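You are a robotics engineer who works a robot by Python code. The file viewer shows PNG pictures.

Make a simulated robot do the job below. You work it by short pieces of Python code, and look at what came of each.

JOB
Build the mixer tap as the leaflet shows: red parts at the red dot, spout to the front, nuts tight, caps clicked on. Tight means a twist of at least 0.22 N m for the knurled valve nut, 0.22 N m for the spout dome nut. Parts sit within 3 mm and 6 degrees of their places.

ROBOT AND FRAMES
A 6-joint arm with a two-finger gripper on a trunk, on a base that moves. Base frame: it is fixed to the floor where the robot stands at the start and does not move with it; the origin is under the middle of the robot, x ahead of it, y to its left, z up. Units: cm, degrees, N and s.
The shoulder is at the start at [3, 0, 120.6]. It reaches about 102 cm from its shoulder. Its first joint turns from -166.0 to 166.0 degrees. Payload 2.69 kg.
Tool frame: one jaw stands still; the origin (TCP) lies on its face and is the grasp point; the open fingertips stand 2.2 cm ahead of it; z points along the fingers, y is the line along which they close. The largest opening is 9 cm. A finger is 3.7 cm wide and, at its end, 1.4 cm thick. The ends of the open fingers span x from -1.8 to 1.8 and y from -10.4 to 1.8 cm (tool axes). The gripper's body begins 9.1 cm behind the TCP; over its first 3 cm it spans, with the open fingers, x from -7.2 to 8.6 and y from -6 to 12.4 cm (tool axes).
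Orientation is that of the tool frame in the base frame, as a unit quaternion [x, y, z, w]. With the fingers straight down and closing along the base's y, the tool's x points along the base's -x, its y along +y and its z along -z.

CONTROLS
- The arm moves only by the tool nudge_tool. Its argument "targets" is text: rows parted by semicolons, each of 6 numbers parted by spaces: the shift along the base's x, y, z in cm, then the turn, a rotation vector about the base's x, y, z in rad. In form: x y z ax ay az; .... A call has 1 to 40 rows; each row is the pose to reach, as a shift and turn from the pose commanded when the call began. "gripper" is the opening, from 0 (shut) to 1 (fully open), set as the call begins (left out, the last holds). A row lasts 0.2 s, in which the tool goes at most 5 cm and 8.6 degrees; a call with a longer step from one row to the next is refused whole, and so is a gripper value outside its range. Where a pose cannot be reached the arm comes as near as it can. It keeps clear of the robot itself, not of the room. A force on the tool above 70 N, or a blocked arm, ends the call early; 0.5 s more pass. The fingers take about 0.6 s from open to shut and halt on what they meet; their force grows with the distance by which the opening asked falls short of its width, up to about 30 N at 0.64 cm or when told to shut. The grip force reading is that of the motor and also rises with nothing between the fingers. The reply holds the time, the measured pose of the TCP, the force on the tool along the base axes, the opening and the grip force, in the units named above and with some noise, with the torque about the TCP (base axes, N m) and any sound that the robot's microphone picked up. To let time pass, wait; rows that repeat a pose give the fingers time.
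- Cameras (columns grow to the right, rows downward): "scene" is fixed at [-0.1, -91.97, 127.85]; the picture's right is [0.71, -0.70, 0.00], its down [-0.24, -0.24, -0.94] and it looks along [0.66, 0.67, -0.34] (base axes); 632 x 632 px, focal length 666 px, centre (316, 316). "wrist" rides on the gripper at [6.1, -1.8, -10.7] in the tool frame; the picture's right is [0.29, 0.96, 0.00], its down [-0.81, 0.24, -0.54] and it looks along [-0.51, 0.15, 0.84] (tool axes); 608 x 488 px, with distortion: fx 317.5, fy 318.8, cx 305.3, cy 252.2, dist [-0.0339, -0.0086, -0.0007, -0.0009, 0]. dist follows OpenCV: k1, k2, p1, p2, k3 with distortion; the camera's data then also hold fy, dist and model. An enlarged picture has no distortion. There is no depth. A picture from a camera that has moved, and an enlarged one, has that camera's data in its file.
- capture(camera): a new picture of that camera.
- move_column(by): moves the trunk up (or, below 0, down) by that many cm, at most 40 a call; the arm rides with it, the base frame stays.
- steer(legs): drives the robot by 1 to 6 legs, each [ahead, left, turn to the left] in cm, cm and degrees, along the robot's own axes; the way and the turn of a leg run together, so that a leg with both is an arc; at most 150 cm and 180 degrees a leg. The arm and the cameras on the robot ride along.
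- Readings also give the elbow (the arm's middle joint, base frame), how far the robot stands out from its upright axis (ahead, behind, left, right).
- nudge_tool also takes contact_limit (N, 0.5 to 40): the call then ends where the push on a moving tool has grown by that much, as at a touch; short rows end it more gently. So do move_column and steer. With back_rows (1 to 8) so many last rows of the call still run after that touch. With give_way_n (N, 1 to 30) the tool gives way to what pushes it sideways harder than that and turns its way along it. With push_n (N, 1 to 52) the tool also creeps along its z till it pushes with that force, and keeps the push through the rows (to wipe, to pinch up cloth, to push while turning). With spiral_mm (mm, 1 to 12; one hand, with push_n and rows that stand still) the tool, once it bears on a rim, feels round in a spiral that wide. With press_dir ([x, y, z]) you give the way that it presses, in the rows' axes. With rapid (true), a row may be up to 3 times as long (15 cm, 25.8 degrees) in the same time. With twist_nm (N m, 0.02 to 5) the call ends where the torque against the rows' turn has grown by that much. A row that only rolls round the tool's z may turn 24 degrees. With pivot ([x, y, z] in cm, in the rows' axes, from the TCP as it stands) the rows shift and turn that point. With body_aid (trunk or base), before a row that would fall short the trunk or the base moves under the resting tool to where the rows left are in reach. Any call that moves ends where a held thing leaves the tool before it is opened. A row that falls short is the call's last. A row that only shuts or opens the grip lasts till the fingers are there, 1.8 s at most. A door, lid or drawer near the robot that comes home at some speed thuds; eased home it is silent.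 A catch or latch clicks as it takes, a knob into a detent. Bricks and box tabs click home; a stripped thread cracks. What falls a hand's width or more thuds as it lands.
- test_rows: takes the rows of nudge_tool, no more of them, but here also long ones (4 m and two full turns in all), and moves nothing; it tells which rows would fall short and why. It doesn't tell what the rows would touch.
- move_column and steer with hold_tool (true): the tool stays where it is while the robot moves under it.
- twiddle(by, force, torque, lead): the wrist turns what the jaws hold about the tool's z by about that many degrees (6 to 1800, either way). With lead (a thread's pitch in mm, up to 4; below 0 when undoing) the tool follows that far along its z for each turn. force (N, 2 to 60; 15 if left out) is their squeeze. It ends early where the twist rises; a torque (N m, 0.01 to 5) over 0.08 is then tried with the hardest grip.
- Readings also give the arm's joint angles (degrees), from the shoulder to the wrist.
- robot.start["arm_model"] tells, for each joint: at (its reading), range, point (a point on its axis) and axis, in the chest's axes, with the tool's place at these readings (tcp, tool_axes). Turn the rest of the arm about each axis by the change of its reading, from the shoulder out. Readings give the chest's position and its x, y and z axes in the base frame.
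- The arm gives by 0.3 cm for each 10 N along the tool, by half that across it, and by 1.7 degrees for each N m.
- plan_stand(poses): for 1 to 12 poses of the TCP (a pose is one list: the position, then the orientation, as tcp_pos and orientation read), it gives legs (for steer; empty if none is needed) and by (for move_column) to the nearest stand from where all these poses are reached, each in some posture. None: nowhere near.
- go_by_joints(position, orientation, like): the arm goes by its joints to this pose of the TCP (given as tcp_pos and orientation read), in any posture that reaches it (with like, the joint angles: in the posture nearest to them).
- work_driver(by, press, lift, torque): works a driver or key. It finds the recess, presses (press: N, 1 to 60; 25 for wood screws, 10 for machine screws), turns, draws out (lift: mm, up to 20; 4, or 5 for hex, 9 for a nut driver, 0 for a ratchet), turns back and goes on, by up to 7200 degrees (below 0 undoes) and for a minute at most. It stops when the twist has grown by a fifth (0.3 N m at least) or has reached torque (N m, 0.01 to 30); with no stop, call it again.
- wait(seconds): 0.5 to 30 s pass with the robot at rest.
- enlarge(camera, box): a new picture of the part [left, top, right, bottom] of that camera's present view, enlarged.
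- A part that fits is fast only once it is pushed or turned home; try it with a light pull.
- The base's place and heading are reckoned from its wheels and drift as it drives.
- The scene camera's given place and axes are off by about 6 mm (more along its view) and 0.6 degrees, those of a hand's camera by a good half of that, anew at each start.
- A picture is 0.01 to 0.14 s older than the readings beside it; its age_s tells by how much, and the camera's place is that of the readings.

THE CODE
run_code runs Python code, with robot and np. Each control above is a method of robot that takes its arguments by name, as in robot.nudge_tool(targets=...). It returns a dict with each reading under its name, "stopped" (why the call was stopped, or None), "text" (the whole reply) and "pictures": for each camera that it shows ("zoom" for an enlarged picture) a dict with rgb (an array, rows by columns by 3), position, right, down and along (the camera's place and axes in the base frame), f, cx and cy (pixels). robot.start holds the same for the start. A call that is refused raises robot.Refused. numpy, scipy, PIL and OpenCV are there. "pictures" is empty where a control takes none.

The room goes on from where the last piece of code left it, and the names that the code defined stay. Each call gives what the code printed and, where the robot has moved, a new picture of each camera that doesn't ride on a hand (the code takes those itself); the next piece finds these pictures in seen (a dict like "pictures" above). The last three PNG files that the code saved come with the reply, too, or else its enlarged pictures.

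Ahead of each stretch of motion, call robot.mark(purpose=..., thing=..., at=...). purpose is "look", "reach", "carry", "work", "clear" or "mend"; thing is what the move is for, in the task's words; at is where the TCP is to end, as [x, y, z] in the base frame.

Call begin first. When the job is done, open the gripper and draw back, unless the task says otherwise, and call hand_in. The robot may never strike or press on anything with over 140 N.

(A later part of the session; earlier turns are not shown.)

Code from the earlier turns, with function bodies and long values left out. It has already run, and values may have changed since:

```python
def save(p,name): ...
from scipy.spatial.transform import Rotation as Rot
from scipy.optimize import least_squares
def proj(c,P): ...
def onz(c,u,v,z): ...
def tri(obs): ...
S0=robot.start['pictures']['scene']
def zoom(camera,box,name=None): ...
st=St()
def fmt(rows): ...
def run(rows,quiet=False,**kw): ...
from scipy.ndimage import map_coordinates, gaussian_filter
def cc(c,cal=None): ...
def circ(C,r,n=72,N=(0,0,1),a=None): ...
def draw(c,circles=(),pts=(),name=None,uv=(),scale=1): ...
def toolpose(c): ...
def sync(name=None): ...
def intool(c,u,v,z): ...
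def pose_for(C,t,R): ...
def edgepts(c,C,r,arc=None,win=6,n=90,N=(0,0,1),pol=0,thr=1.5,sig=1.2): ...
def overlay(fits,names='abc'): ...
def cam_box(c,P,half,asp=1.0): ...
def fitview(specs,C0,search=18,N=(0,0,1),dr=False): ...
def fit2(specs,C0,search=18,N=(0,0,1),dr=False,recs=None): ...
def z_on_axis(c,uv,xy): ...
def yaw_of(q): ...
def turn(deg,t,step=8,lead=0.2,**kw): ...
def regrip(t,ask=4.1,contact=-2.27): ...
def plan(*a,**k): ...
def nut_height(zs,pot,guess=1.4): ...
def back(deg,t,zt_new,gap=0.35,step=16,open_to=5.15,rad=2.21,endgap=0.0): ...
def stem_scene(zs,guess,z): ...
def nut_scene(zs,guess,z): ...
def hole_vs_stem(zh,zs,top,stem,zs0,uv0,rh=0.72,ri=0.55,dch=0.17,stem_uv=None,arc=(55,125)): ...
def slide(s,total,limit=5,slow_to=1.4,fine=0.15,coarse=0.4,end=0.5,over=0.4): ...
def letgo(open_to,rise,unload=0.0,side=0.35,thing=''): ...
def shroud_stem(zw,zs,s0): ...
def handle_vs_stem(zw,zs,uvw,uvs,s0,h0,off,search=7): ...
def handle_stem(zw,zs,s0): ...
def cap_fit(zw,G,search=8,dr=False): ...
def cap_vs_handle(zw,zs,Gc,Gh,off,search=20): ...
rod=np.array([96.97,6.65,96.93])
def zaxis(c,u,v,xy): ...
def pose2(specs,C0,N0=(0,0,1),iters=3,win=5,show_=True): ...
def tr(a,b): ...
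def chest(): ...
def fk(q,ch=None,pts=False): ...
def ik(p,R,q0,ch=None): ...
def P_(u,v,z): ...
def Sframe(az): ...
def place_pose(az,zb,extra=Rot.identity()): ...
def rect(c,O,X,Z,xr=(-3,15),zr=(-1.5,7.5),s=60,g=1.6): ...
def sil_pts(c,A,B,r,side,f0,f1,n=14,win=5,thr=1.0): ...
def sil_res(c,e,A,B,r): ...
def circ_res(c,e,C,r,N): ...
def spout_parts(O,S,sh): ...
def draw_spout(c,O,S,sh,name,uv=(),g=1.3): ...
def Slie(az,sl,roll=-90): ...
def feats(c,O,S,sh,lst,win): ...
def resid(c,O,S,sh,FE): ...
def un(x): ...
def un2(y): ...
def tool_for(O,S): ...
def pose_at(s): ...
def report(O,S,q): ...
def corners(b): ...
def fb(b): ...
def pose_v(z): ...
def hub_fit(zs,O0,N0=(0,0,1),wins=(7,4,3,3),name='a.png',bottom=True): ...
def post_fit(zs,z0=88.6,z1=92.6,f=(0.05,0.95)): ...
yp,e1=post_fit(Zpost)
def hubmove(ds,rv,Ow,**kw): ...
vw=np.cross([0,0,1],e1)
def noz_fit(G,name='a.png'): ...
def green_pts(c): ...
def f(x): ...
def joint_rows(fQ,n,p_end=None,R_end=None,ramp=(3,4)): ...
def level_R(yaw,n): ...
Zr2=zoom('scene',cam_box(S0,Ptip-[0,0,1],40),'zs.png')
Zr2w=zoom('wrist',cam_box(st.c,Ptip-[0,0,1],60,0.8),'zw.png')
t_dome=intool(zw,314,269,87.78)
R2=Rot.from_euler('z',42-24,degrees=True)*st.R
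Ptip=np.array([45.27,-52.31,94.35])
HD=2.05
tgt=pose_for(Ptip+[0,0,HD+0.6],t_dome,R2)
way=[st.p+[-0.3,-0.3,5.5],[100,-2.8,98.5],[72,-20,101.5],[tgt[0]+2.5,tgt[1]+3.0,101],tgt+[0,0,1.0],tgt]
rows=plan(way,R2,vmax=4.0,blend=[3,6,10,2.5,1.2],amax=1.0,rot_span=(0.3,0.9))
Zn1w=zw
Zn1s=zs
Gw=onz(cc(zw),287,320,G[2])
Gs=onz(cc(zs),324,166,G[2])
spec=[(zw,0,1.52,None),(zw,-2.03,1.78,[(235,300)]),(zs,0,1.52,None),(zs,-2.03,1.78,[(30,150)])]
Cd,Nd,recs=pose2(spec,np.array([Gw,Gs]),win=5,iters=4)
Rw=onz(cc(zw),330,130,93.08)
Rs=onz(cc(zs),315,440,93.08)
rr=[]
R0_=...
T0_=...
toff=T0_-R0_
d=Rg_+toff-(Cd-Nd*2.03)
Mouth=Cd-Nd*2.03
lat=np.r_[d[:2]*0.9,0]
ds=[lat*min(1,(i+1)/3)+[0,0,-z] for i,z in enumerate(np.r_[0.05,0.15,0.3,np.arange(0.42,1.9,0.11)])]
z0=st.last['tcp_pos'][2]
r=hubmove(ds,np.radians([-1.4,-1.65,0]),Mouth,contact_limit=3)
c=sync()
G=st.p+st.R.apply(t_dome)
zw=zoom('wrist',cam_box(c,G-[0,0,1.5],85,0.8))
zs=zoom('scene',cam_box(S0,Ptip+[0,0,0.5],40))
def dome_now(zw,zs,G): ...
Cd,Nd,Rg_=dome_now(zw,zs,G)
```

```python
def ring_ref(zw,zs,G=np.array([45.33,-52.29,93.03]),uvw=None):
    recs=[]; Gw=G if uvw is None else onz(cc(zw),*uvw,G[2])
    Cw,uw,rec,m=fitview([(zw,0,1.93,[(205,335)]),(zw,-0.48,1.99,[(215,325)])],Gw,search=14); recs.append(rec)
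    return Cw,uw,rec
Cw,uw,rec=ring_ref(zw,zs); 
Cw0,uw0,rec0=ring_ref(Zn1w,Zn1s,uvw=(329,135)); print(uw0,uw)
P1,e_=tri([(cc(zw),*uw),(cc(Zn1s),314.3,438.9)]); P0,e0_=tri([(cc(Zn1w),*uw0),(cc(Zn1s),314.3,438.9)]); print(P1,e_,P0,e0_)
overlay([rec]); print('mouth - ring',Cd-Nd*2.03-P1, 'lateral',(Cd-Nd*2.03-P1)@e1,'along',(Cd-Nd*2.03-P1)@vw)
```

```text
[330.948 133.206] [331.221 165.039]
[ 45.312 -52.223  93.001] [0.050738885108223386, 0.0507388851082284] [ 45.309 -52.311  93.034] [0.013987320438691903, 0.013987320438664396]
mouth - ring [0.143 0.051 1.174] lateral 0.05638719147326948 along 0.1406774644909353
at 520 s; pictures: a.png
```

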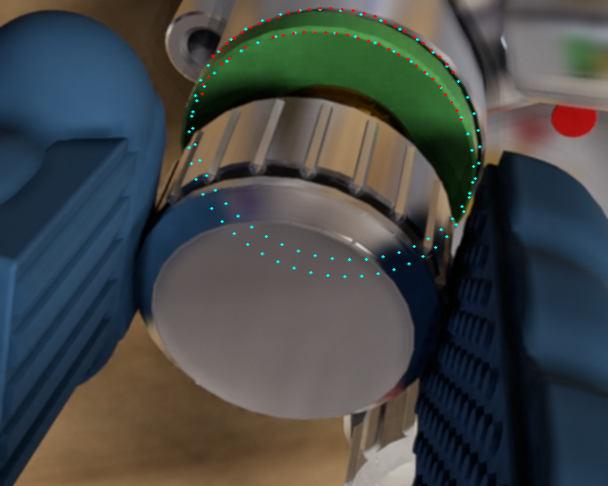

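```python
lat=-0.08*vw-0.03*e1
z0=st.last['tcp_pos'][2]
r=run([np.r_[lat[:2],-z,0,0,0] for z in (0.0,0.08,0.16,0.24,0.24,0.24,0.24)],contact_limit=8); print(z0-r['tcp_pos'][2])
c=sync()
G=st.p+st.R.apply(t_dome)
zw=zoom('wrist',cam_box(c,G-[0,0,1.5],85,0.8),'zw.png')
zs=zoom('scene',cam_box(S0,Ptip+[0,0,0.5],40))
def dome_scene(zs,z):
    Cs,_,_,_=fitview([(zs,0,1.52,None),(zs,-2.03,1.78,[(30,150)])],np.r_[45.3,-52.3,z],search=30)
    C,N,recs=pose2([(zs,0,1.52,None),(zs,-2.03,1.78,[(30,150)])],Cs,win=4,iters=3); overlay(recs)
    M=z_on_axis(zs,proj(cc(zs),C-N*2.03),[45.289,-52.288]); print('mouth if on the axis',M,'lateral',round((M-[45.289,-52.288,0])@e1,3),'tilt',np.degrees([N@e1,N@vw]).round(1)); return M,N
M,N=dome_scene(zs,96.1)
print('tip on the axis',z_on_axis(Zr2,(316.1,247.5),[45.289,-52.288]),'ring top',z_on_axis(Zn1s,(314.3,438.9),[45.289,-52.288]))
```

```text
clock=521.4 tcp_pos=[43.52, -51.15, 96.62] orientation=[-0.358, 0.927, 0.035, 0.104] ft_force=[-0.4, -0.9, -1.8] moment=[0.02, 0.02, 0.01] opening=3.49 grasp_force=15.1 | stopped: None
   > mean force: [-0.12, -0.19, -0.87]
   > joints allow a turn about the tool's z of: [290.0, -40.0]
   cmd [ 43.577 -51.287  96.555]
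0.1599999999999966
pose2 [ 45.265 -52.286  96.059] miss 0 N [0.012 0.001 1.   ] tilt 0.7 med 0.49
mouth if on the axis [ 45.268 -52.264  94.009] lateral -0.032 tilt [0.4 0.6]
tip on the axis [ 45.29  -52.289  94.326] ring top [ 45.3   -52.301  93.034]
at 521 s; pictures: scene, zw.png, a.png
```

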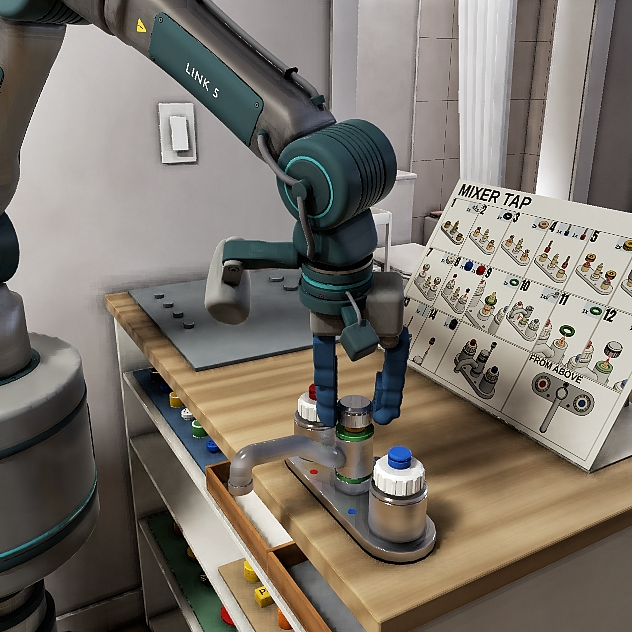

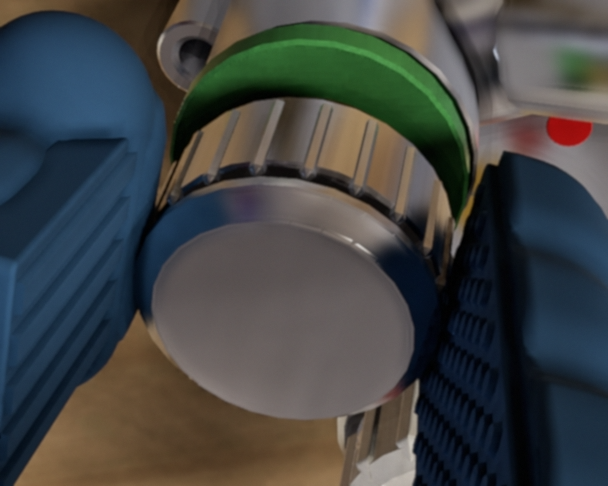

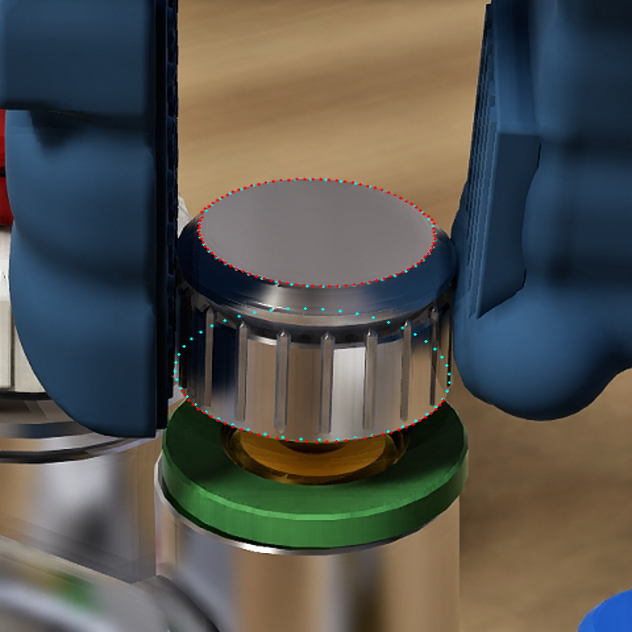

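```python
z0=st.last['tcp_pos'][2]
r=run([[0,0,-z,0,0,0] for z in np.arange(0.1,1.15,0.1)],contact_limit=3.5); print(z0-r['tcp_pos'][2])
c=sync()
zs=zoom('scene',cam_box(S0,Ptip+[0,0,0.5],40))
M,N=dome_scene(zs,96.05-(z0-r['tcp_pos'][2]))
```

```text
clock=523.1 tcp_pos=[43.44, -51.36, 96.2] orientation=[-0.358, 0.927, 0.036, 0.103] ft_force=[-1.8, 0.8, -2.3] moment=[0.06, 0.04, 0.02] opening=3.49 grasp_force=14.6 | stopped: stopped in row 6: the force on the tool changed by as much as was asked; the commanded pose now lies on the row's line, as far along as the tool got
   > joints allow a turn about the tool's z of: [290.0, -40.0]
   > stopped in row 6: the force on the tool changed by as much as was asked; the commanded pose now lies on the row's line, as far along as the tool got
   cmd [ 43.44 -51.36  96.2 ]
0.4200000000000017
pose2 [ 45.312 -52.278  95.695] miss 0 N [ 0.001 -0.001  1.   ] tilt 0.1 med 0.53
mouth if on the axis [ 45.292 -52.292  93.678] lateral 0.005 tilt [ 0.1 -0. ]
at 523 s; pictures: scene, a.png
```

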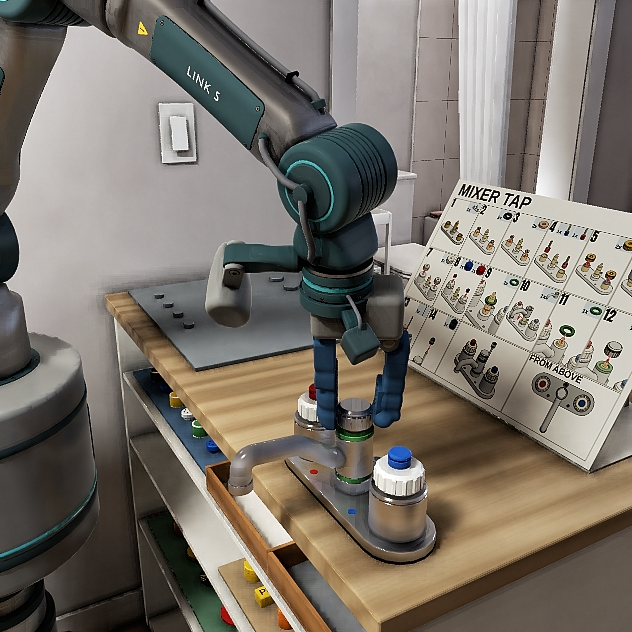

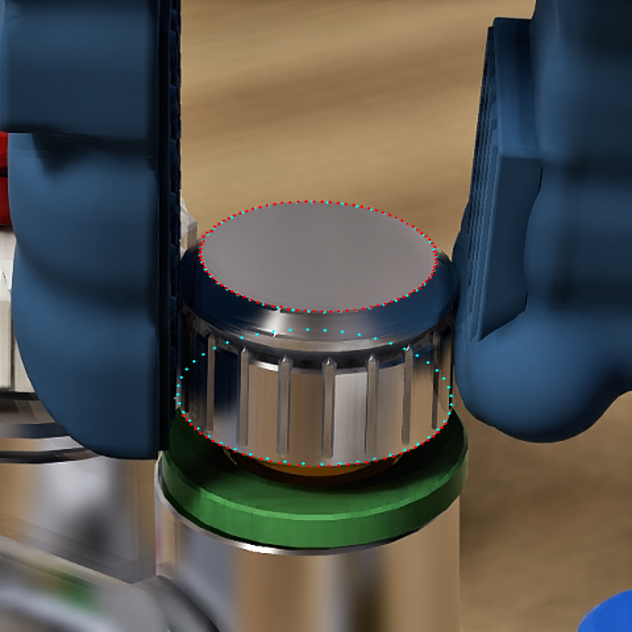

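```python
c=sync('w.png'); print(st.last['text'][:420])
G=st.p+st.R.apply(t_dome)
zw=zoom('wrist',cam_box(c,G-[0,0,1.5],85,0.8))
zs=zoom('scene',cam_box(S0,Ptip+[0,0,0.5],40))
AX=np.array([45.289,-52.288])
Cs,uvs_,recs_,m=fitview([(zs,0,1.52,None)],np.r_[AX,M[2]+2.03],search=6,dr=True); rtop=1.52+recs_[4]; print('top radius',rtop,m)
def dome_in_tool(zw,G,search=12):
    C,uv,rec,m=fitview([(zw,0,rtop,None)],G,search=search,dr=True)
    k=cc(zw); o=k['position']; C2=o+(C-o)*rtop/(rtop+rec[4]); p,R=toolpose(zw)
    return R.inv().apply(C2-p),uv,rec,m
t1,uv,rec,m=dome_in_tool(zw,G); overlay([rec,recs_])
print('by size',t1,m,'by height',intool(zw,*uv,M[2]+2.03),'by the post',st.R.inv().apply(np.r_[AX,M[2]+2.03]-st.p),'at pickup',t_dome)
print('yaw',yaw_of(st.R.as_quat()),st.last['joint angles'])
```

```text
clock: 523.1
tcp_pos: [43.44, -51.36, 96.2]
orientation: [-0.358, 0.927, 0.036, 0.103]
ft_force: [-1.8, 0.8, -2.3]
moment: [0.06, 0.04, 0.02]
opening: 3.49
grasp_force: 14.6
joint angles: [76.8, 33.2, 0.0, 90.8, 12.8, 62.2, -125.5]
elbow: [31.79, -21.76, 137.38]
joints allow a turn about the tool's z of: [290.0, -40.0]
trunk travel left (down, up): [-12.5, 41.5]
robot x, y, heading: [22.81, 2.97, 0.1]
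stands out: [27
top radius 1.5179798855889954 0.20921649602744977
by size [-0.493 -1.831  0.615] 0.43811733712409395 by height [-0.604 -1.83   0.803] by the post [-0.539 -1.754  0.788] at pickup [-0.44  -1.842  0.595]
yaw 42.13148766824483 [76.8, 33.2, 0.0, 90.8, 12.8, 62.2, -125.5]
at 523 s; pictures: w.png, a.png, b.png
```

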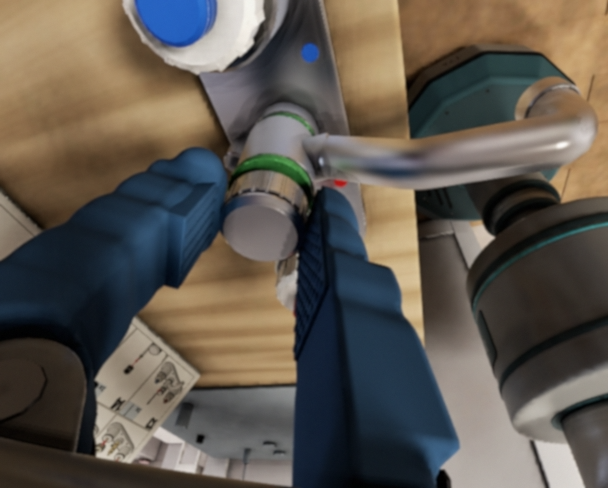

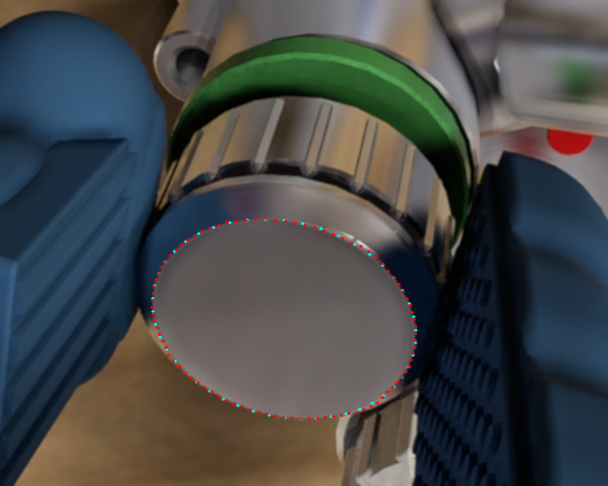

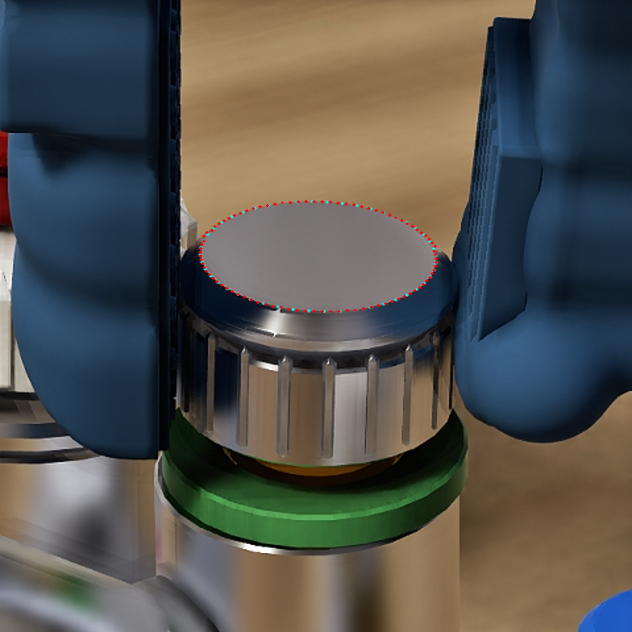

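```python
t_ax=np.array([-0.51,-1.82,0.66])
def cone_rows(deg,t,step=8.4,lead=0.15):
    n=int(np.ceil(abs(deg)/step)); piv=st.R.apply(t); piv[2]=0; rows=[]
    for i in range(1,n+1):
        a=-np.radians(deg)*i/n; rows.append(np.r_[piv-Rot.from_rotvec([0,0,a]).apply(piv)+[0,0,-lead*deg/360*i/n],0,0,a])
    return rows
for deg in (285,275,265,250):
    tx=robot.test_rows(targets=fmt(cone_rows(deg,t_ax)))['text']; print(deg,tx[:200])
    if tx.startswith('every'): break
deg=min(deg,275)
robot.mark(purpose='work',thing='dome nut',at=[float(v) for v in st.p+cone_rows(deg,t_ax)[-1][:3]])
r=turn(deg,t_ax,step=8.4,lead=0.15,give_way_n=3,twist_nm=0.2)
zs=zoom('scene',cam_box(S0,Ptip+[0,0,0.5],40),'zs.png')
G=st.p+st.R.apply(t_ax)
zw=zoom('wrist',cam_box(st.c,G-[0,0,1.5],85,0.8),'zw.png')
```

```text
285 every row is in reach
clock=530.1 tcp_pos=[44.11, -53.61, 96.34] orientation=[0.892, -0.442, -0.081, -0.049] ft_force=[2.0, -0.5, 1.2] moment=[-0.11, 0.09, -0.04] opening=3.49 grasp_force=14.6 | stopped: None
   > joints allow a turn about the tool's z of: [10.0, -330.0]
   yaw 42.2 -> 127.2 j7 162.5 twist about the axis -0.003
at 530 s; pictures: scene, zs.png, zw.png
```

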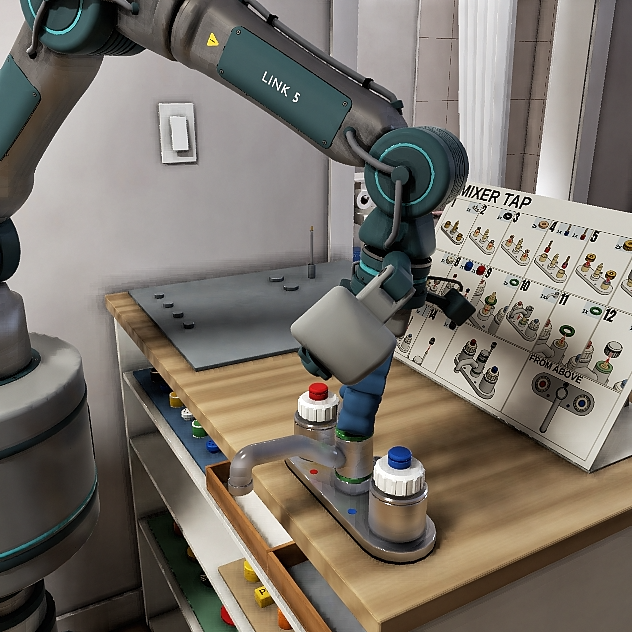

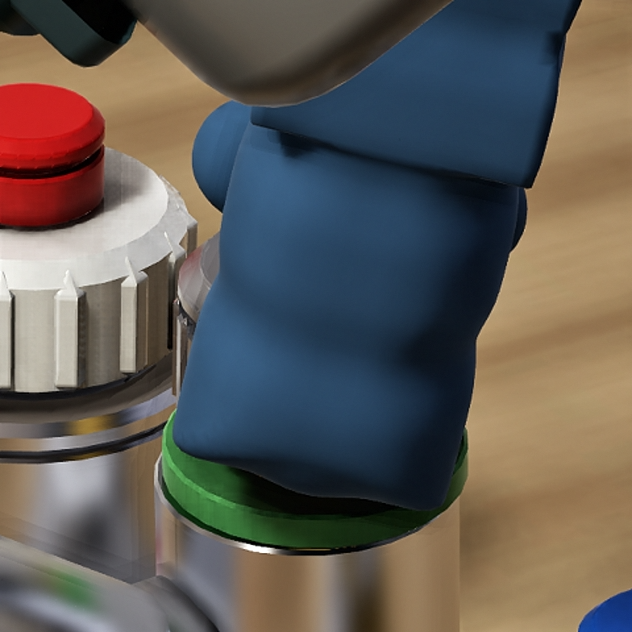

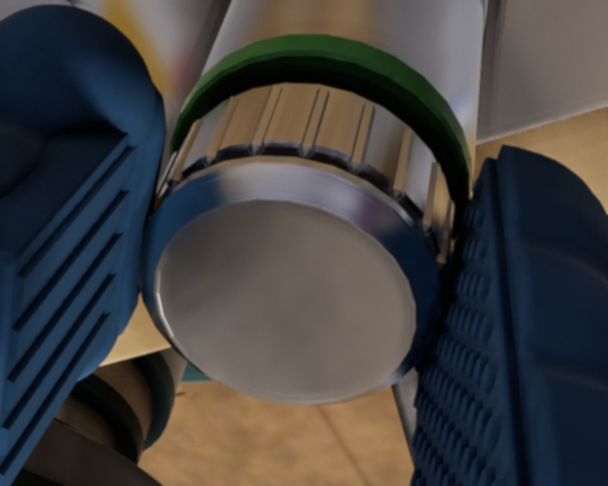

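```python
t2,uv,rec,m=dome_in_tool(zw,G,search=25); print('nut in hand',t2,m)
r=back(325,t2,0.5,gap=0.35,step=18,open_to=4.35,rad=1.82,endgap=0.0)
G=st.p+st.R.apply([0,-1.82,0.5])
zw=zoom('wrist',cam_box(st.c,G-[0,0,1.0],85,0.8))
t3,uv,rec,m=dome_in_tool(zw,G,search=25); print('nut in hand',t3,m,'world',st.p+st.R.apply(t3)); overlay([rec])
zs=zoom('scene',cam_box(S0,Ptip+[0,0,0.5],40),'zs.png')
```

```text
nut in hand [-0.423 -1.839  0.738] 0.2584864121514575
clock=535.1 tcp_pos=[43.28, -52.09, 96.11] orientation=[0.72, -0.694, -0.004, -0.003] ft_force=[0.3, 0.0, -0.1] moment=[0.0, -0.03, -0.01] opening=4.29 grasp_force=0.0 | stopped: None
   > joints allow a turn about the tool's z of: [330.0, 0.0]
   j7 -164.8
nut in hand [ 0.054 -1.889  0.512] 0.4787835998858575 world [ 45.311 -52.16   95.671]
at 535 s; pictures: scene, a.png, zs.png
```

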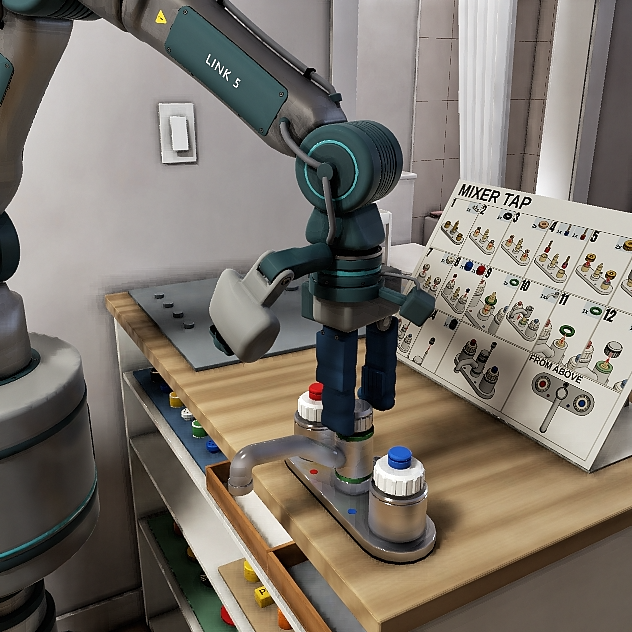

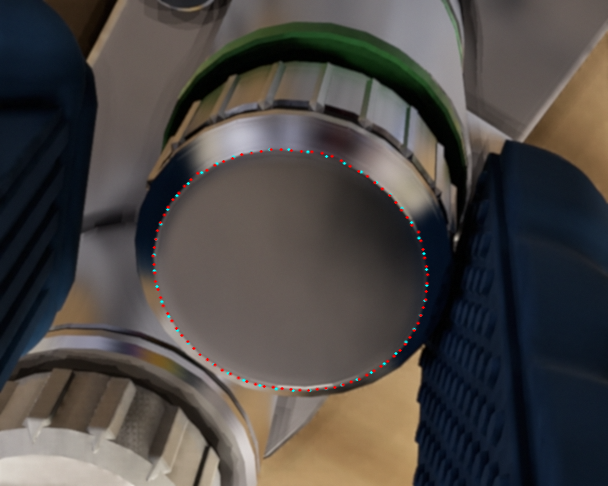

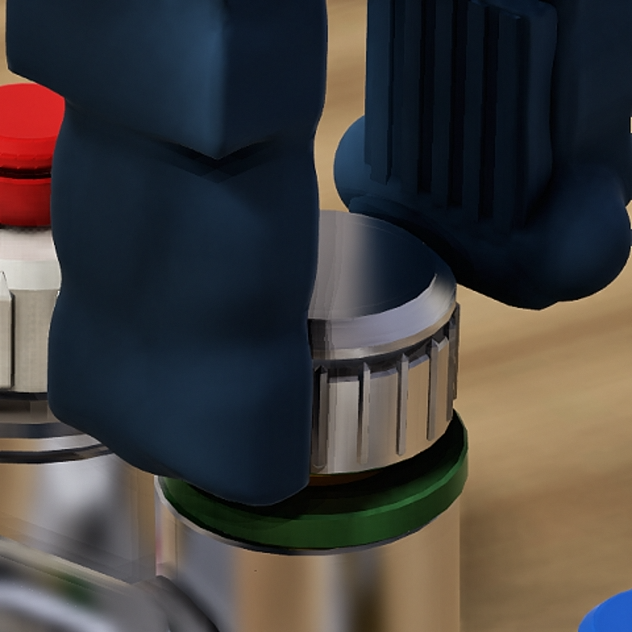

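```python
def dome_t(zt=0.5,y=-1.83):
    G=st.p+st.R.apply([0,y,zt]); zw=zoom('wrist',cam_box(st.c,G-[0,0,1.0],85,0.8)); t,uv,rec,m=dome_in_tool(zw,G,search=25); print('   nut in hand',t.round(2),round(m,2)); return t,zw,rec
def gap_scene(name=None):
    zs=zoom('scene',cam_box(S0,Ptip+[0,0,0.5],40),name); return zs
r=regrip(t3,ask=3.2,contact=-1.84)
t,zw,rec=dome_t()
r=turn(325,t,step=8.4,lead=0.15,give_way_n=3,twist_nm=0.2)
t,zw,rec=dome_t(); overlay([rec]); zs=gap_scene('zs.png')
```

```text
clock=535.9 tcp_pos=[43.48, -52.13, 96.13] orientation=[0.72, -0.694, -0.001, -0.003] ft_force=[2.6, 1.1, 0.0] moment=[-0.01, 0.01, 0.01] opening=3.5 grasp_force=14.8 | stopped: None
   > mean force: [1.84, 0.19, 0.05]
   > joints allow a turn about the tool's z of: [330.0, 0.0]
   cmd [ 43.423 -52.182  96.187]
   nut in hand [ 0.12 -1.83  0.48] 0.48
clock=544.2 tcp_pos=[43.72, -52.98, 96.06] orientation=[0.884, -0.468, -0.001, 0.0] ft_force=[2.4, -0.6, 0.9] moment=[0.0, -0.07, 0.0] opening=3.43 grasp_force=12.6 | stopped: None
   > joints allow a turn about the tool's z of: [10.0, -330.0]
   yaw 92.1 -> 124.2 j7 163.2 twist about the axis 0.032
   nut in hand [ 0.07 -1.79  0.58] 0.35
at 544 s; pictures: scene, a.png, zs.png
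```

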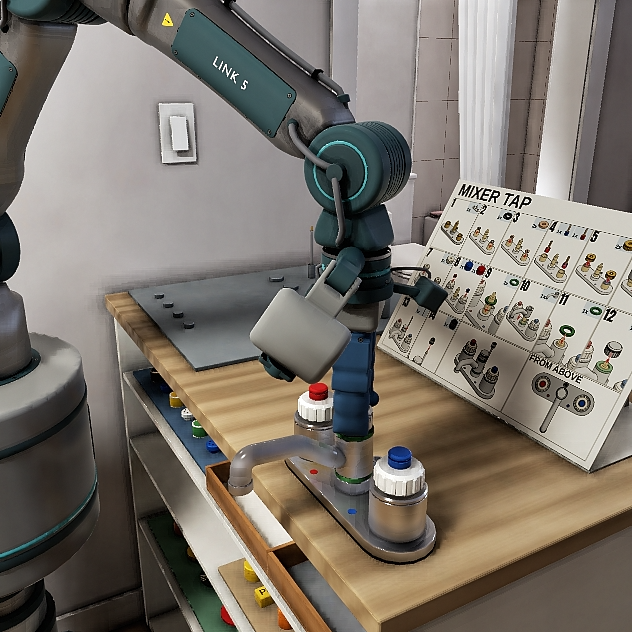

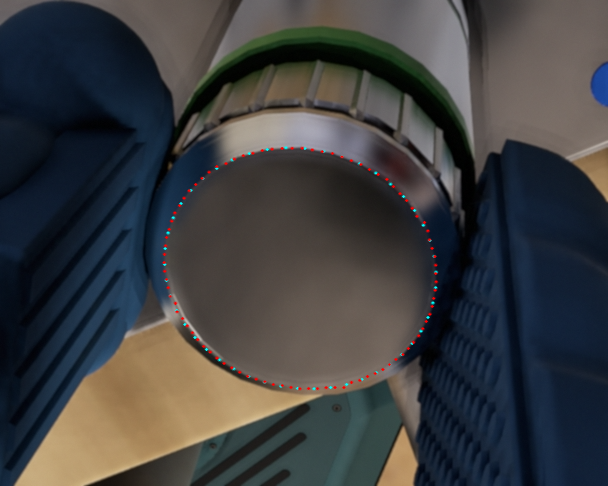

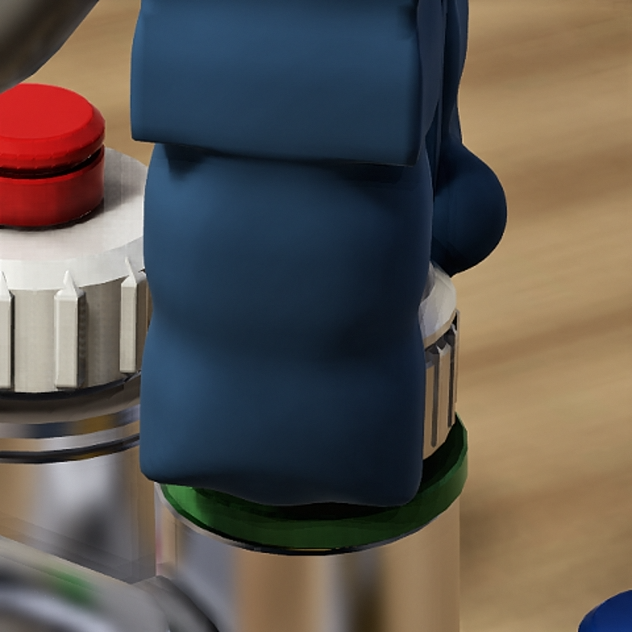

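```python
def dome_stroke(t,deg=325,zt=0.45):
    back(deg,t,zt,gap=0.35,step=18,open_to=4.35,rad=1.82,endgap=0.0)
    t3,zw,rec=dome_t(zt); zs=gap_scene()
    C,uv,rec2,m=fitview([(zs,0,1.78,[(35,88)])],np.r_[AX,93.3],search=0); 
    best=None
    for z in np.arange(92.95,93.7,0.02):
        sc=0; k=cc(zs); P=circ(np.r_[AX,z],1.77,a=np.radians(np.arange(-132,-85,3))); P2=P+[0,0,0.04]; P1=P-[0,0,0.04]
        im=np.asarray(zs['rgb']).astype(float).mean(2); a_=proj(k,P2); b_=proj(k,P1)
        sc=(map_coordinates(im,[a_[:,1],a_[:,0]],order=1)-map_coordinates(im,[b_[:,1],b_[:,0]],order=1)).mean()
        if best is None or sc>best[0]: best=(sc,z)
    print('   nut foot at',round(best[1],2),'gap',round(best[1]-93.03,2)); save(zs,'zs.png')
    regrip(t3,ask=3.2,contact=-1.84); t,zw,rec=dome_t(zt)
    r=turn(deg,t,step=8.4,lead=0.15,give_way_n=3,twist_nm=0.2)
    t,zw,rec=dome_t(zt); overlay([rec]); return t,r
t,r=dome_stroke(t)
```

```text
clock=549.3 tcp_pos=[43.27, -51.92, 95.96] orientation=[-0.702, 0.712, -0.001, -0.001] ft_force=[0.3, 0.1, 0.1] moment=[-0.04, 0.02, 0.04] opening=4.37 grasp_force=0.0 | stopped: None
   > joints allow a turn about the tool's z of: [330.0, -10.0]
   j7 -161.7
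   nut in hand [ 0.11 -1.9   0.45] 0.53
   nut foot at 93.39 gap 0.36
clock=550.3 tcp_pos=[43.32, -52.01, 96.0] orientation=[-0.702, 0.712, 0.0, -0.001] ft_force=[2.7, -1.2, 0.2] moment=[-0.02, 0.02, 0.0] opening=3.46 grasp_force=11.9 | stopped: None
   > mean force: [1.57, -0.56, 0.05]
   > joints allow a turn about the tool's z of: [330.0, -10.0]
   cmd [ 43.494 -52.191  96.003]
   nut in hand [ 0.07 -1.82  0.41] 0.48
clock=558.6 tcp_pos=[43.64, -53.08, 95.84] orientation=[0.879, -0.476, 0.003, 0.001] ft_force=[0.9, 0.6, 2.2] moment=[0.04, -0.06, 0.02] opening=3.46 grasp_force=10.9 | stopped: None
   > joints allow a turn about the tool's z of: [0.0, -330.0]
   yaw 89.2 -> 123.1 j7 164.0 twist about the axis 0.019
   nut in hand [ 0.04 -1.81  0.49] 0.46
at 559 s; pictures: scene, zs.png, a.png
```

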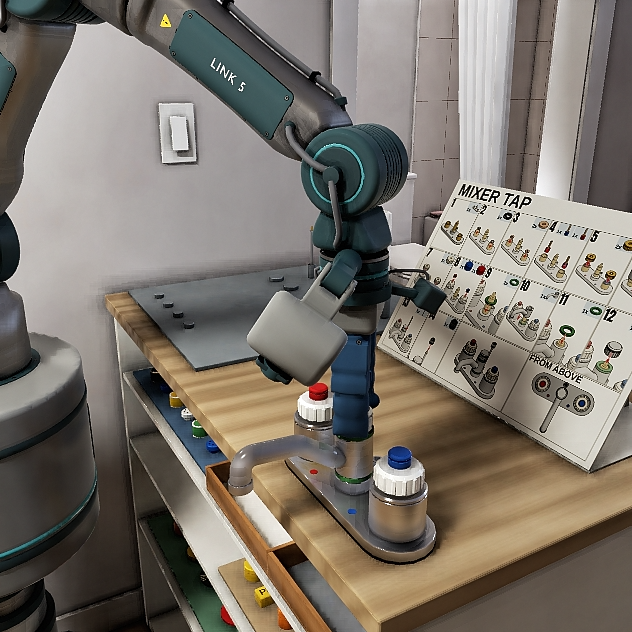

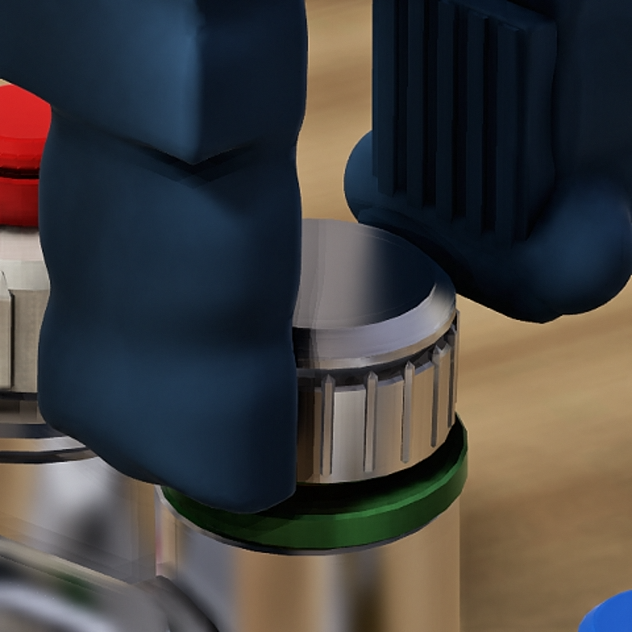

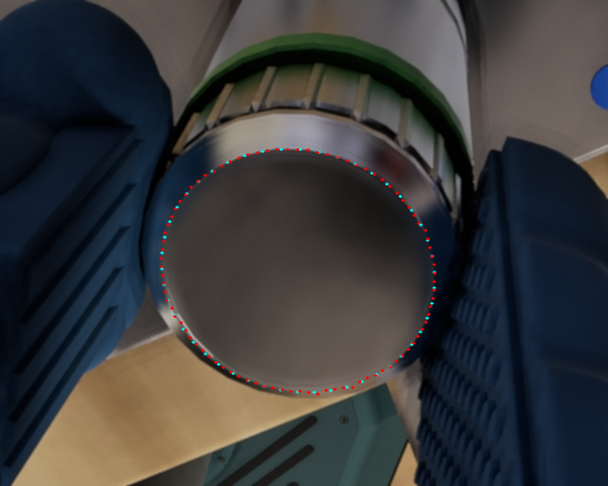

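```python
def dome_stroke(t,deg=325,zt=0.47,ask=3.08,tw=0.15):
    back(deg,t,zt,gap=0.35,step=18,open_to=4.35,rad=1.82,endgap=0.0)
    t3,zw,rec=dome_t(zt); zs=gap_scene(); best=None; k=cc(zs); im=np.asarray(zs['rgb']).astype(float).mean(2)
    for z in np.arange(92.95,93.7,0.02):
        P=circ(np.r_[AX,z],1.77,a=np.radians(np.arange(-132,-85,3))); a_=proj(k,P+[0,0,0.04]); b_=proj(k,P-[0,0,0.04])
        sc=(map_coordinates(im,[a_[:,1],a_[:,0]],order=1)-map_coordinates(im,[b_[:,1],b_[:,0]],order=1)).mean()
        if best is None or sc>best[0]: best=(sc,z)
    print('   nut foot at',round(best[1],2),'gap',round(best[1]-93.03,2)); save(zs,'zs.png')
    regrip(t3,ask=ask,contact=-1.84); t,zw,rec=dome_t(zt)
    r=turn(deg,t,step=8.4,lead=0.15,give_way_n=3,twist_nm=tw)
    t,zw,rec=dome_t(zt); overlay([rec]); return t,r
t,r=dome_stroke(t)
```

```text
clock=563.6 tcp_pos=[43.46, -52.23, 95.8] orientation=[-0.696, 0.718, 0.001, 0.001] ft_force=[0.3, -0.8, 0.0] moment=[0.02, -0.02, 0.0] opening=4.44 grasp_force=0.1 | stopped: None
   > joints allow a turn about the tool's z of: [330.0, -10.0]
   j7 -160.8
   nut in hand [-0.03 -1.92  0.37] 0.52
   nut foot at 93.27 gap 0.24
clock=565.2 tcp_pos=[43.48, -52.09, 95.74] orientation=[-0.696, 0.718, 0.002, 0.002] ft_force=[-0.3, 1.8, 0.9] moment=[-0.03, -0.07, 0.03] opening=3.47 grasp_force=17.5 | stopped: None
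   > mean force: [-0.48, 0.49, 0.85]
   > joints allow a turn about the tool's z of: [330.0, -10.0]
   cmd [ 43.407 -52.217  95.767]
   nut in hand [-0.02 -1.81  0.37] 0.53
clock=573.9 tcp_pos=[43.71, -53.18, 95.64] orientation=[0.875, -0.483, 0.002, 0.002] ft_force=[2.8, 0.6, 0.7] moment=[-0.01, -0.06, 0.02] opening=3.47 grasp_force=16.8 | stopped: None
   > joints allow a turn about the tool's z of: [0.0, -330.0]
   yaw 88.2 -> 122.2 j7 165.4 twist about the axis 0.038
   nut in hand [-0.04 -1.81  0.39] 0.49
at 574 s; pictures: scene, zs.png, a.png
```

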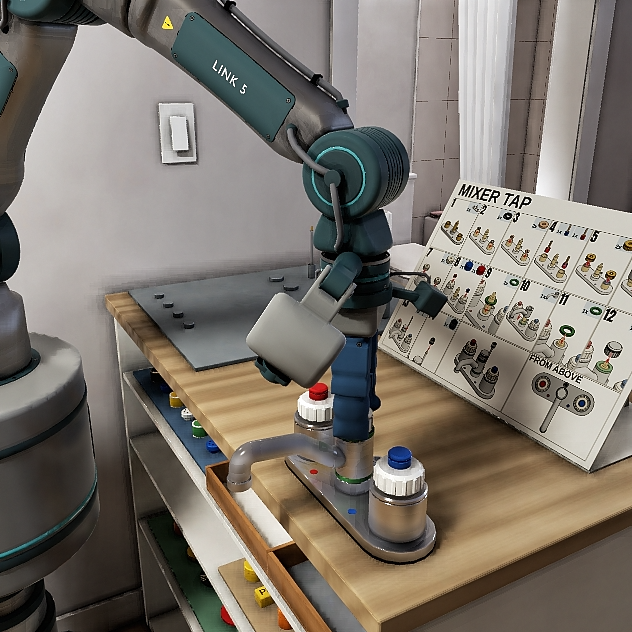

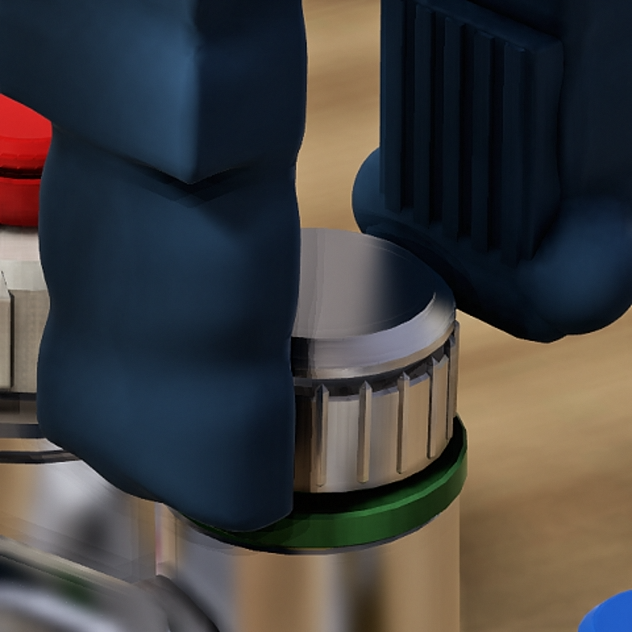

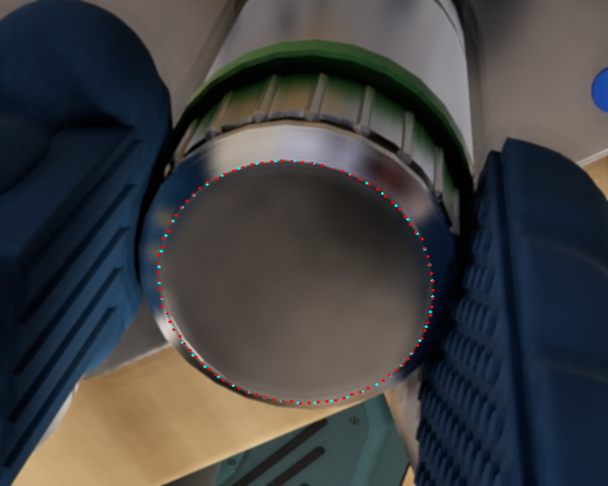

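```python
def spout_az(name='b.png'):
    zn,C,uv=noz_fit(np.array([33.0,-48.7,89.9]),name)
    P=onz(cc(zn),*uv,89.87); w_=P[:2]-AX; az=np.degrees(np.arctan2(w_[1],w_[0]))%360; print('   spout azimuth',round(az,1),'reach',round(np.linalg.norm(w_),2)); return az
spout_az()
t,r=dome_stroke(t,zt=0.6)
spout_az()
```

```text
spout azimuth 161.5 reach 12.8
clock=578.8 tcp_pos=[43.24, -51.97, 95.83] orientation=[-0.69, 0.723, -0.001, 0.003] ft_force=[0.6, -0.2, 0.1] moment=[0.0, 0.03, 0.03] opening=4.39 grasp_force=0.0 | stopped: None
   > joints allow a turn about the tool's z of: [330.0, -10.0]
   j7 -160.3
   nut in hand [ 0.04 -1.92  0.62] 0.52
   nut foot at 93.15 gap 0.12
clock=580.6 tcp_pos=[43.46, -52.04, 95.75] orientation=[-0.689, 0.724, 0.002, 0.002] ft_force=[-1.1, 1.7, 1.6] moment=[-0.01, -0.01, 0.0] opening=3.52 grasp_force=17.3 | stopped: None
   > mean force: [-0.8, 0.69, 0.47]
   > joints allow a turn about the tool's z of: [330.0, -10.0]
   cmd [ 43.294 -52.235  95.886]
   nut in hand [ 0.02 -1.82  0.6 ] 0.52
clock=586.0 tcp_pos=[46.84, -52.59, 95.77] orientation=[0.786, 0.618, 0.001, 0.002] ft_force=[-1.9, 1.6, 0.6] moment=[-0.02, -0.03, -0.15] opening=3.52 grasp_force=17.6 | stopped: stopped in row 24: the torque grew by the amount asked; the commanded pose is now the measured one
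   > joints allow a turn about the tool's z of: [130.0, -200.0]
   > stopped in row 24: the torque grew by the amount asked; the commanded pose is now the measured one
   yaw 87.2 -> -103.6 j7 34.2 twist about the axis -0.13
   nut in hand [-0.01 -1.82  0.63] 0.5
   spout azimuth 163.7 reach 12.94
at 586 s; pictures: scene, zs.png, a.png, b.png
```

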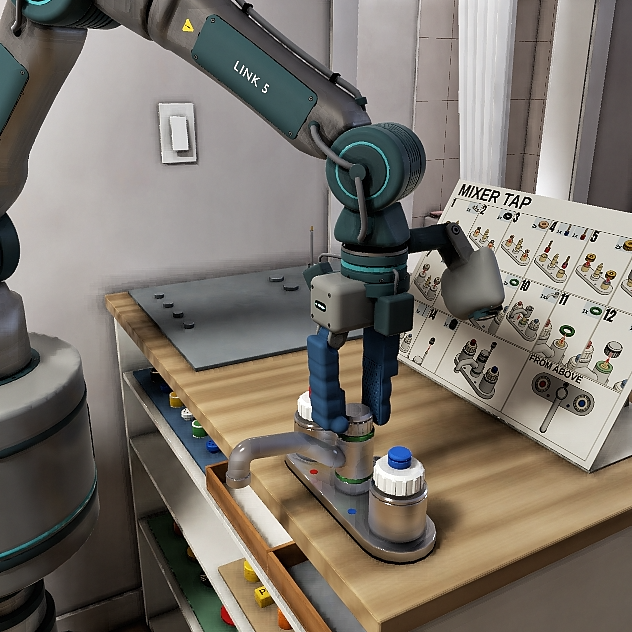

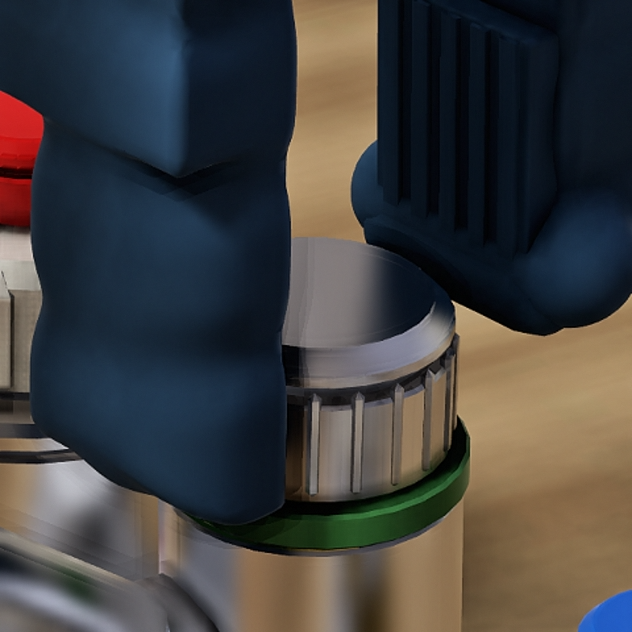

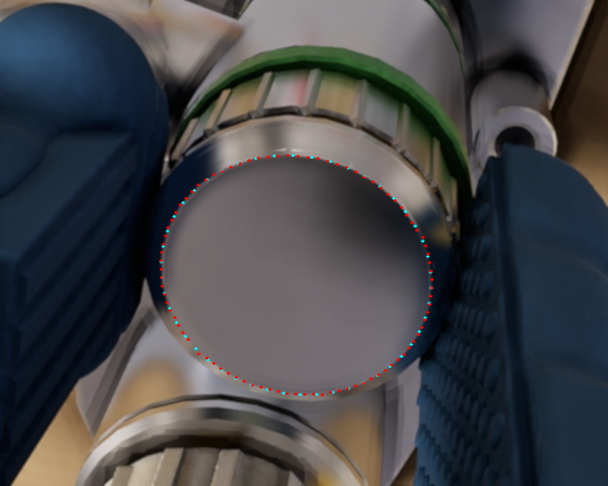

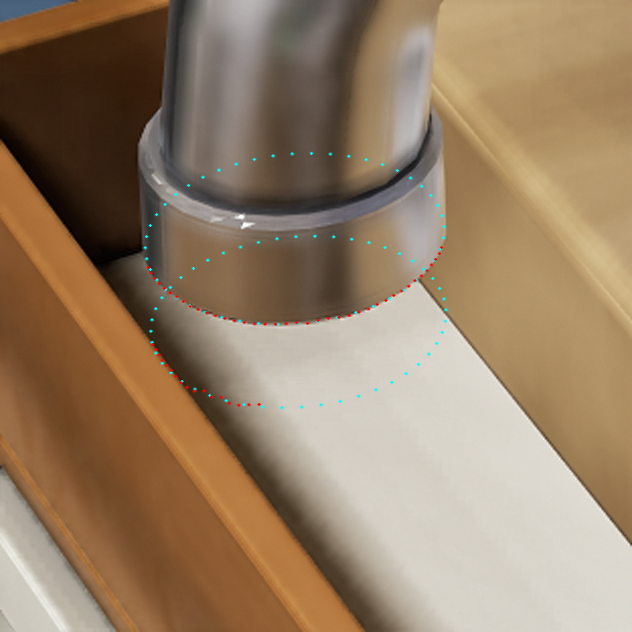

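```python
def spout_az(name='b.png',uv0=None,G=np.array([33.1,-48.2,90.0])):
    zn=zoom('scene',cam_box(S0,G,30)); best=None
    for az in np.arange(150,176,1.0):
        for z in (89.8,89.95,90.1,90.25):
            C=np.r_[AX+12.8*np.array([np.cos(np.radians(az)),np.sin(np.radians(az))]),z]
            n_=sum(len(edgepts(zn,C+[0,0,dz],r_,arc,4,thr=2.0)) for dz,r_,arc in ((0.03,1.19,[(10,170)]),(0.8,1.2,[(20,160)]),(0.4,1.2,[(350,10),(170,190)])))
            if best is None or n_>best[0]: best=(n_,C)
    C,uv,rec,med=fitview([(zn,0.03,1.19,[(10,170)]),(zn,0.8,1.2,[(20,160)])],best[1],search=8,dr=True); overlay([rec],names=[name[0]])
    zs_=np.arange(89.3,90.8,0.01); Ps=np.array([onz(cc(zn),*uv,z) for z in zs_]); w_=Ps[:,:2]-AX; rr=np.linalg.norm(w_,axis=1); azs=np.degrees(np.arctan2(w_[:,1],w_[:,0]))%360
    i=np.argmin(np.abs(rr-12.8)); print('   by reach: az',round(azs[i],1),'z',round(zs_[i],2),'| by height',[(z,round(float(np.interp(z,zs_,azs)),1),round(float(np.interp(z,zs_,rr)),2)) for z in (89.87,90.1)],round(med,2)); return azs[i]
spout_az()
c=sync('w.png')
zs=zoom('scene',cam_box(S0,Ptip-[0,0,3],60),'zs.png')
print(st.last['text'][:330])
```

```text
by reach: az 161.9 z 90.38 | by height [(89.87, 158.6, 12.57), (90.1, 160.1, 12.67)] 0.75
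clock: 586.0
tcp_pos: [46.84, -52.59, 95.77]
orientation: [0.786, 0.618, 0.001, 0.002]
ft_force: [-1.9, 1.6, 0.6]
moment: [-0.02, -0.03, -0.15]
opening: 3.52
grasp_force: 17.6
joint angles: [69.5, 33.5, 0.0, 90.2, 0.2, 56.0, 34.2]
elbow: [35.09, -21.14, 137.15]
joints allow a turn about the tool's z of: [130.0, -200.0]
trunk tra
at 586 s; pictures: b.png, w.png, zs.png
```

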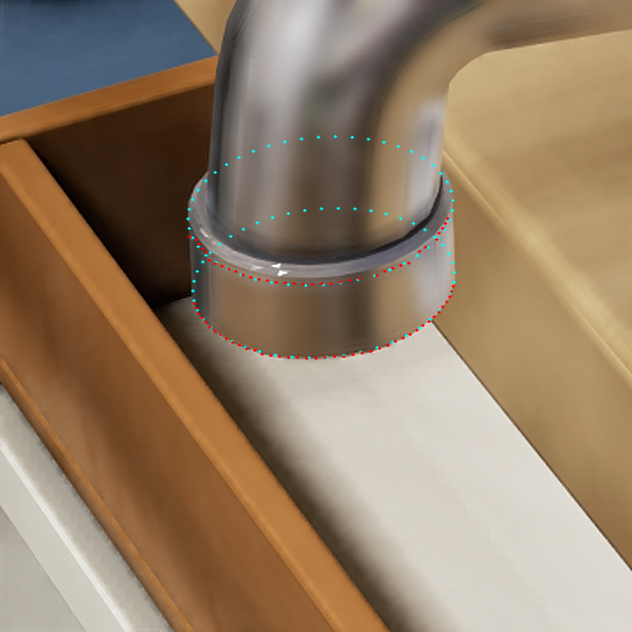

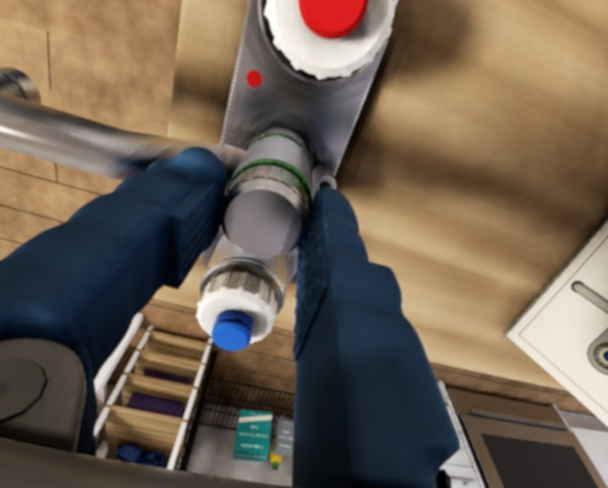

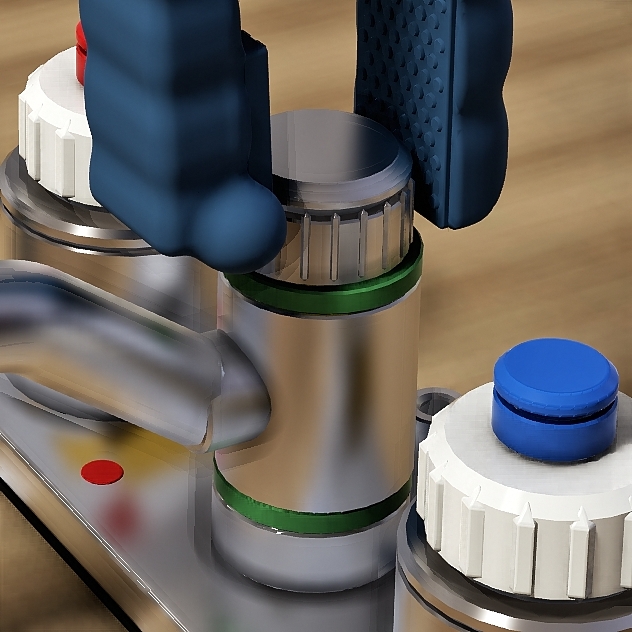

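```python
za=zoom('wrist',[0,50,220,226]); zs2=zoom('scene',[215,420,345,500])
def arm_fit(za,zs2,az0,name=('a.png','b.png')):
    O=np.r_[AX,88.15]; y=np.array([az0,4.85,5.2,1e-3,1e-3])
    def seg(y,w):
        dirv=np.array([np.cos(np.radians(y[0])),np.sin(np.radians(y[0])),0]); Ow=O+(np.r_[y[3:5],0] if w else 0)
        return Ow+6.65*dirv+[0,0,y[1]],Ow+11.4*dirv+[0,0,y[2]]
    off=(st.p+st.R.apply(t))[:2]-AX
    for win in (14,7,4):
        E1=np.vstack([sil_pts(za,*seg(y,1),1.05,s_,0.1,0.9,win=win) for s_ in (1,-1)]); E2=np.vstack([sil_pts(zs2,*seg(y,0),1.05,s_,0.1,0.85,win=win) for s_ in (1,-1)])
        y=least_squares(lambda y: np.r_[sil_res(za,E1,*seg(y,1),1.05),sil_res(zs2,E2,*seg(y,0),1.05),(y[3:5]-off)*100],y,loss='soft_l1',f_scale=0.7).x
    draw(za,uv=E1,pts=seg(y,1),name=name[0]); draw(zs2,uv=E2,pts=seg(y,0),name=name[1]); print('arm',y.round(2),'off',off.round(2)); return y
y=arm_fit(za,zs2,161.0)
# the front as this wrist picture has it: the line of the two dots / caps
Pr=onz(cc(c),254,78,86.3); Pc=onz(cc(c),232,335,94.33); print(Pr,Pc)
```

```text
arm [162.09   4.98   5.49  -0.15   0.03] off [-0.15  0.03]
[ 43.754 -47.674  86.3  ] [ 43.122 -59.627  94.33 ]
at 586 s; pictures: a.png, b.png
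```

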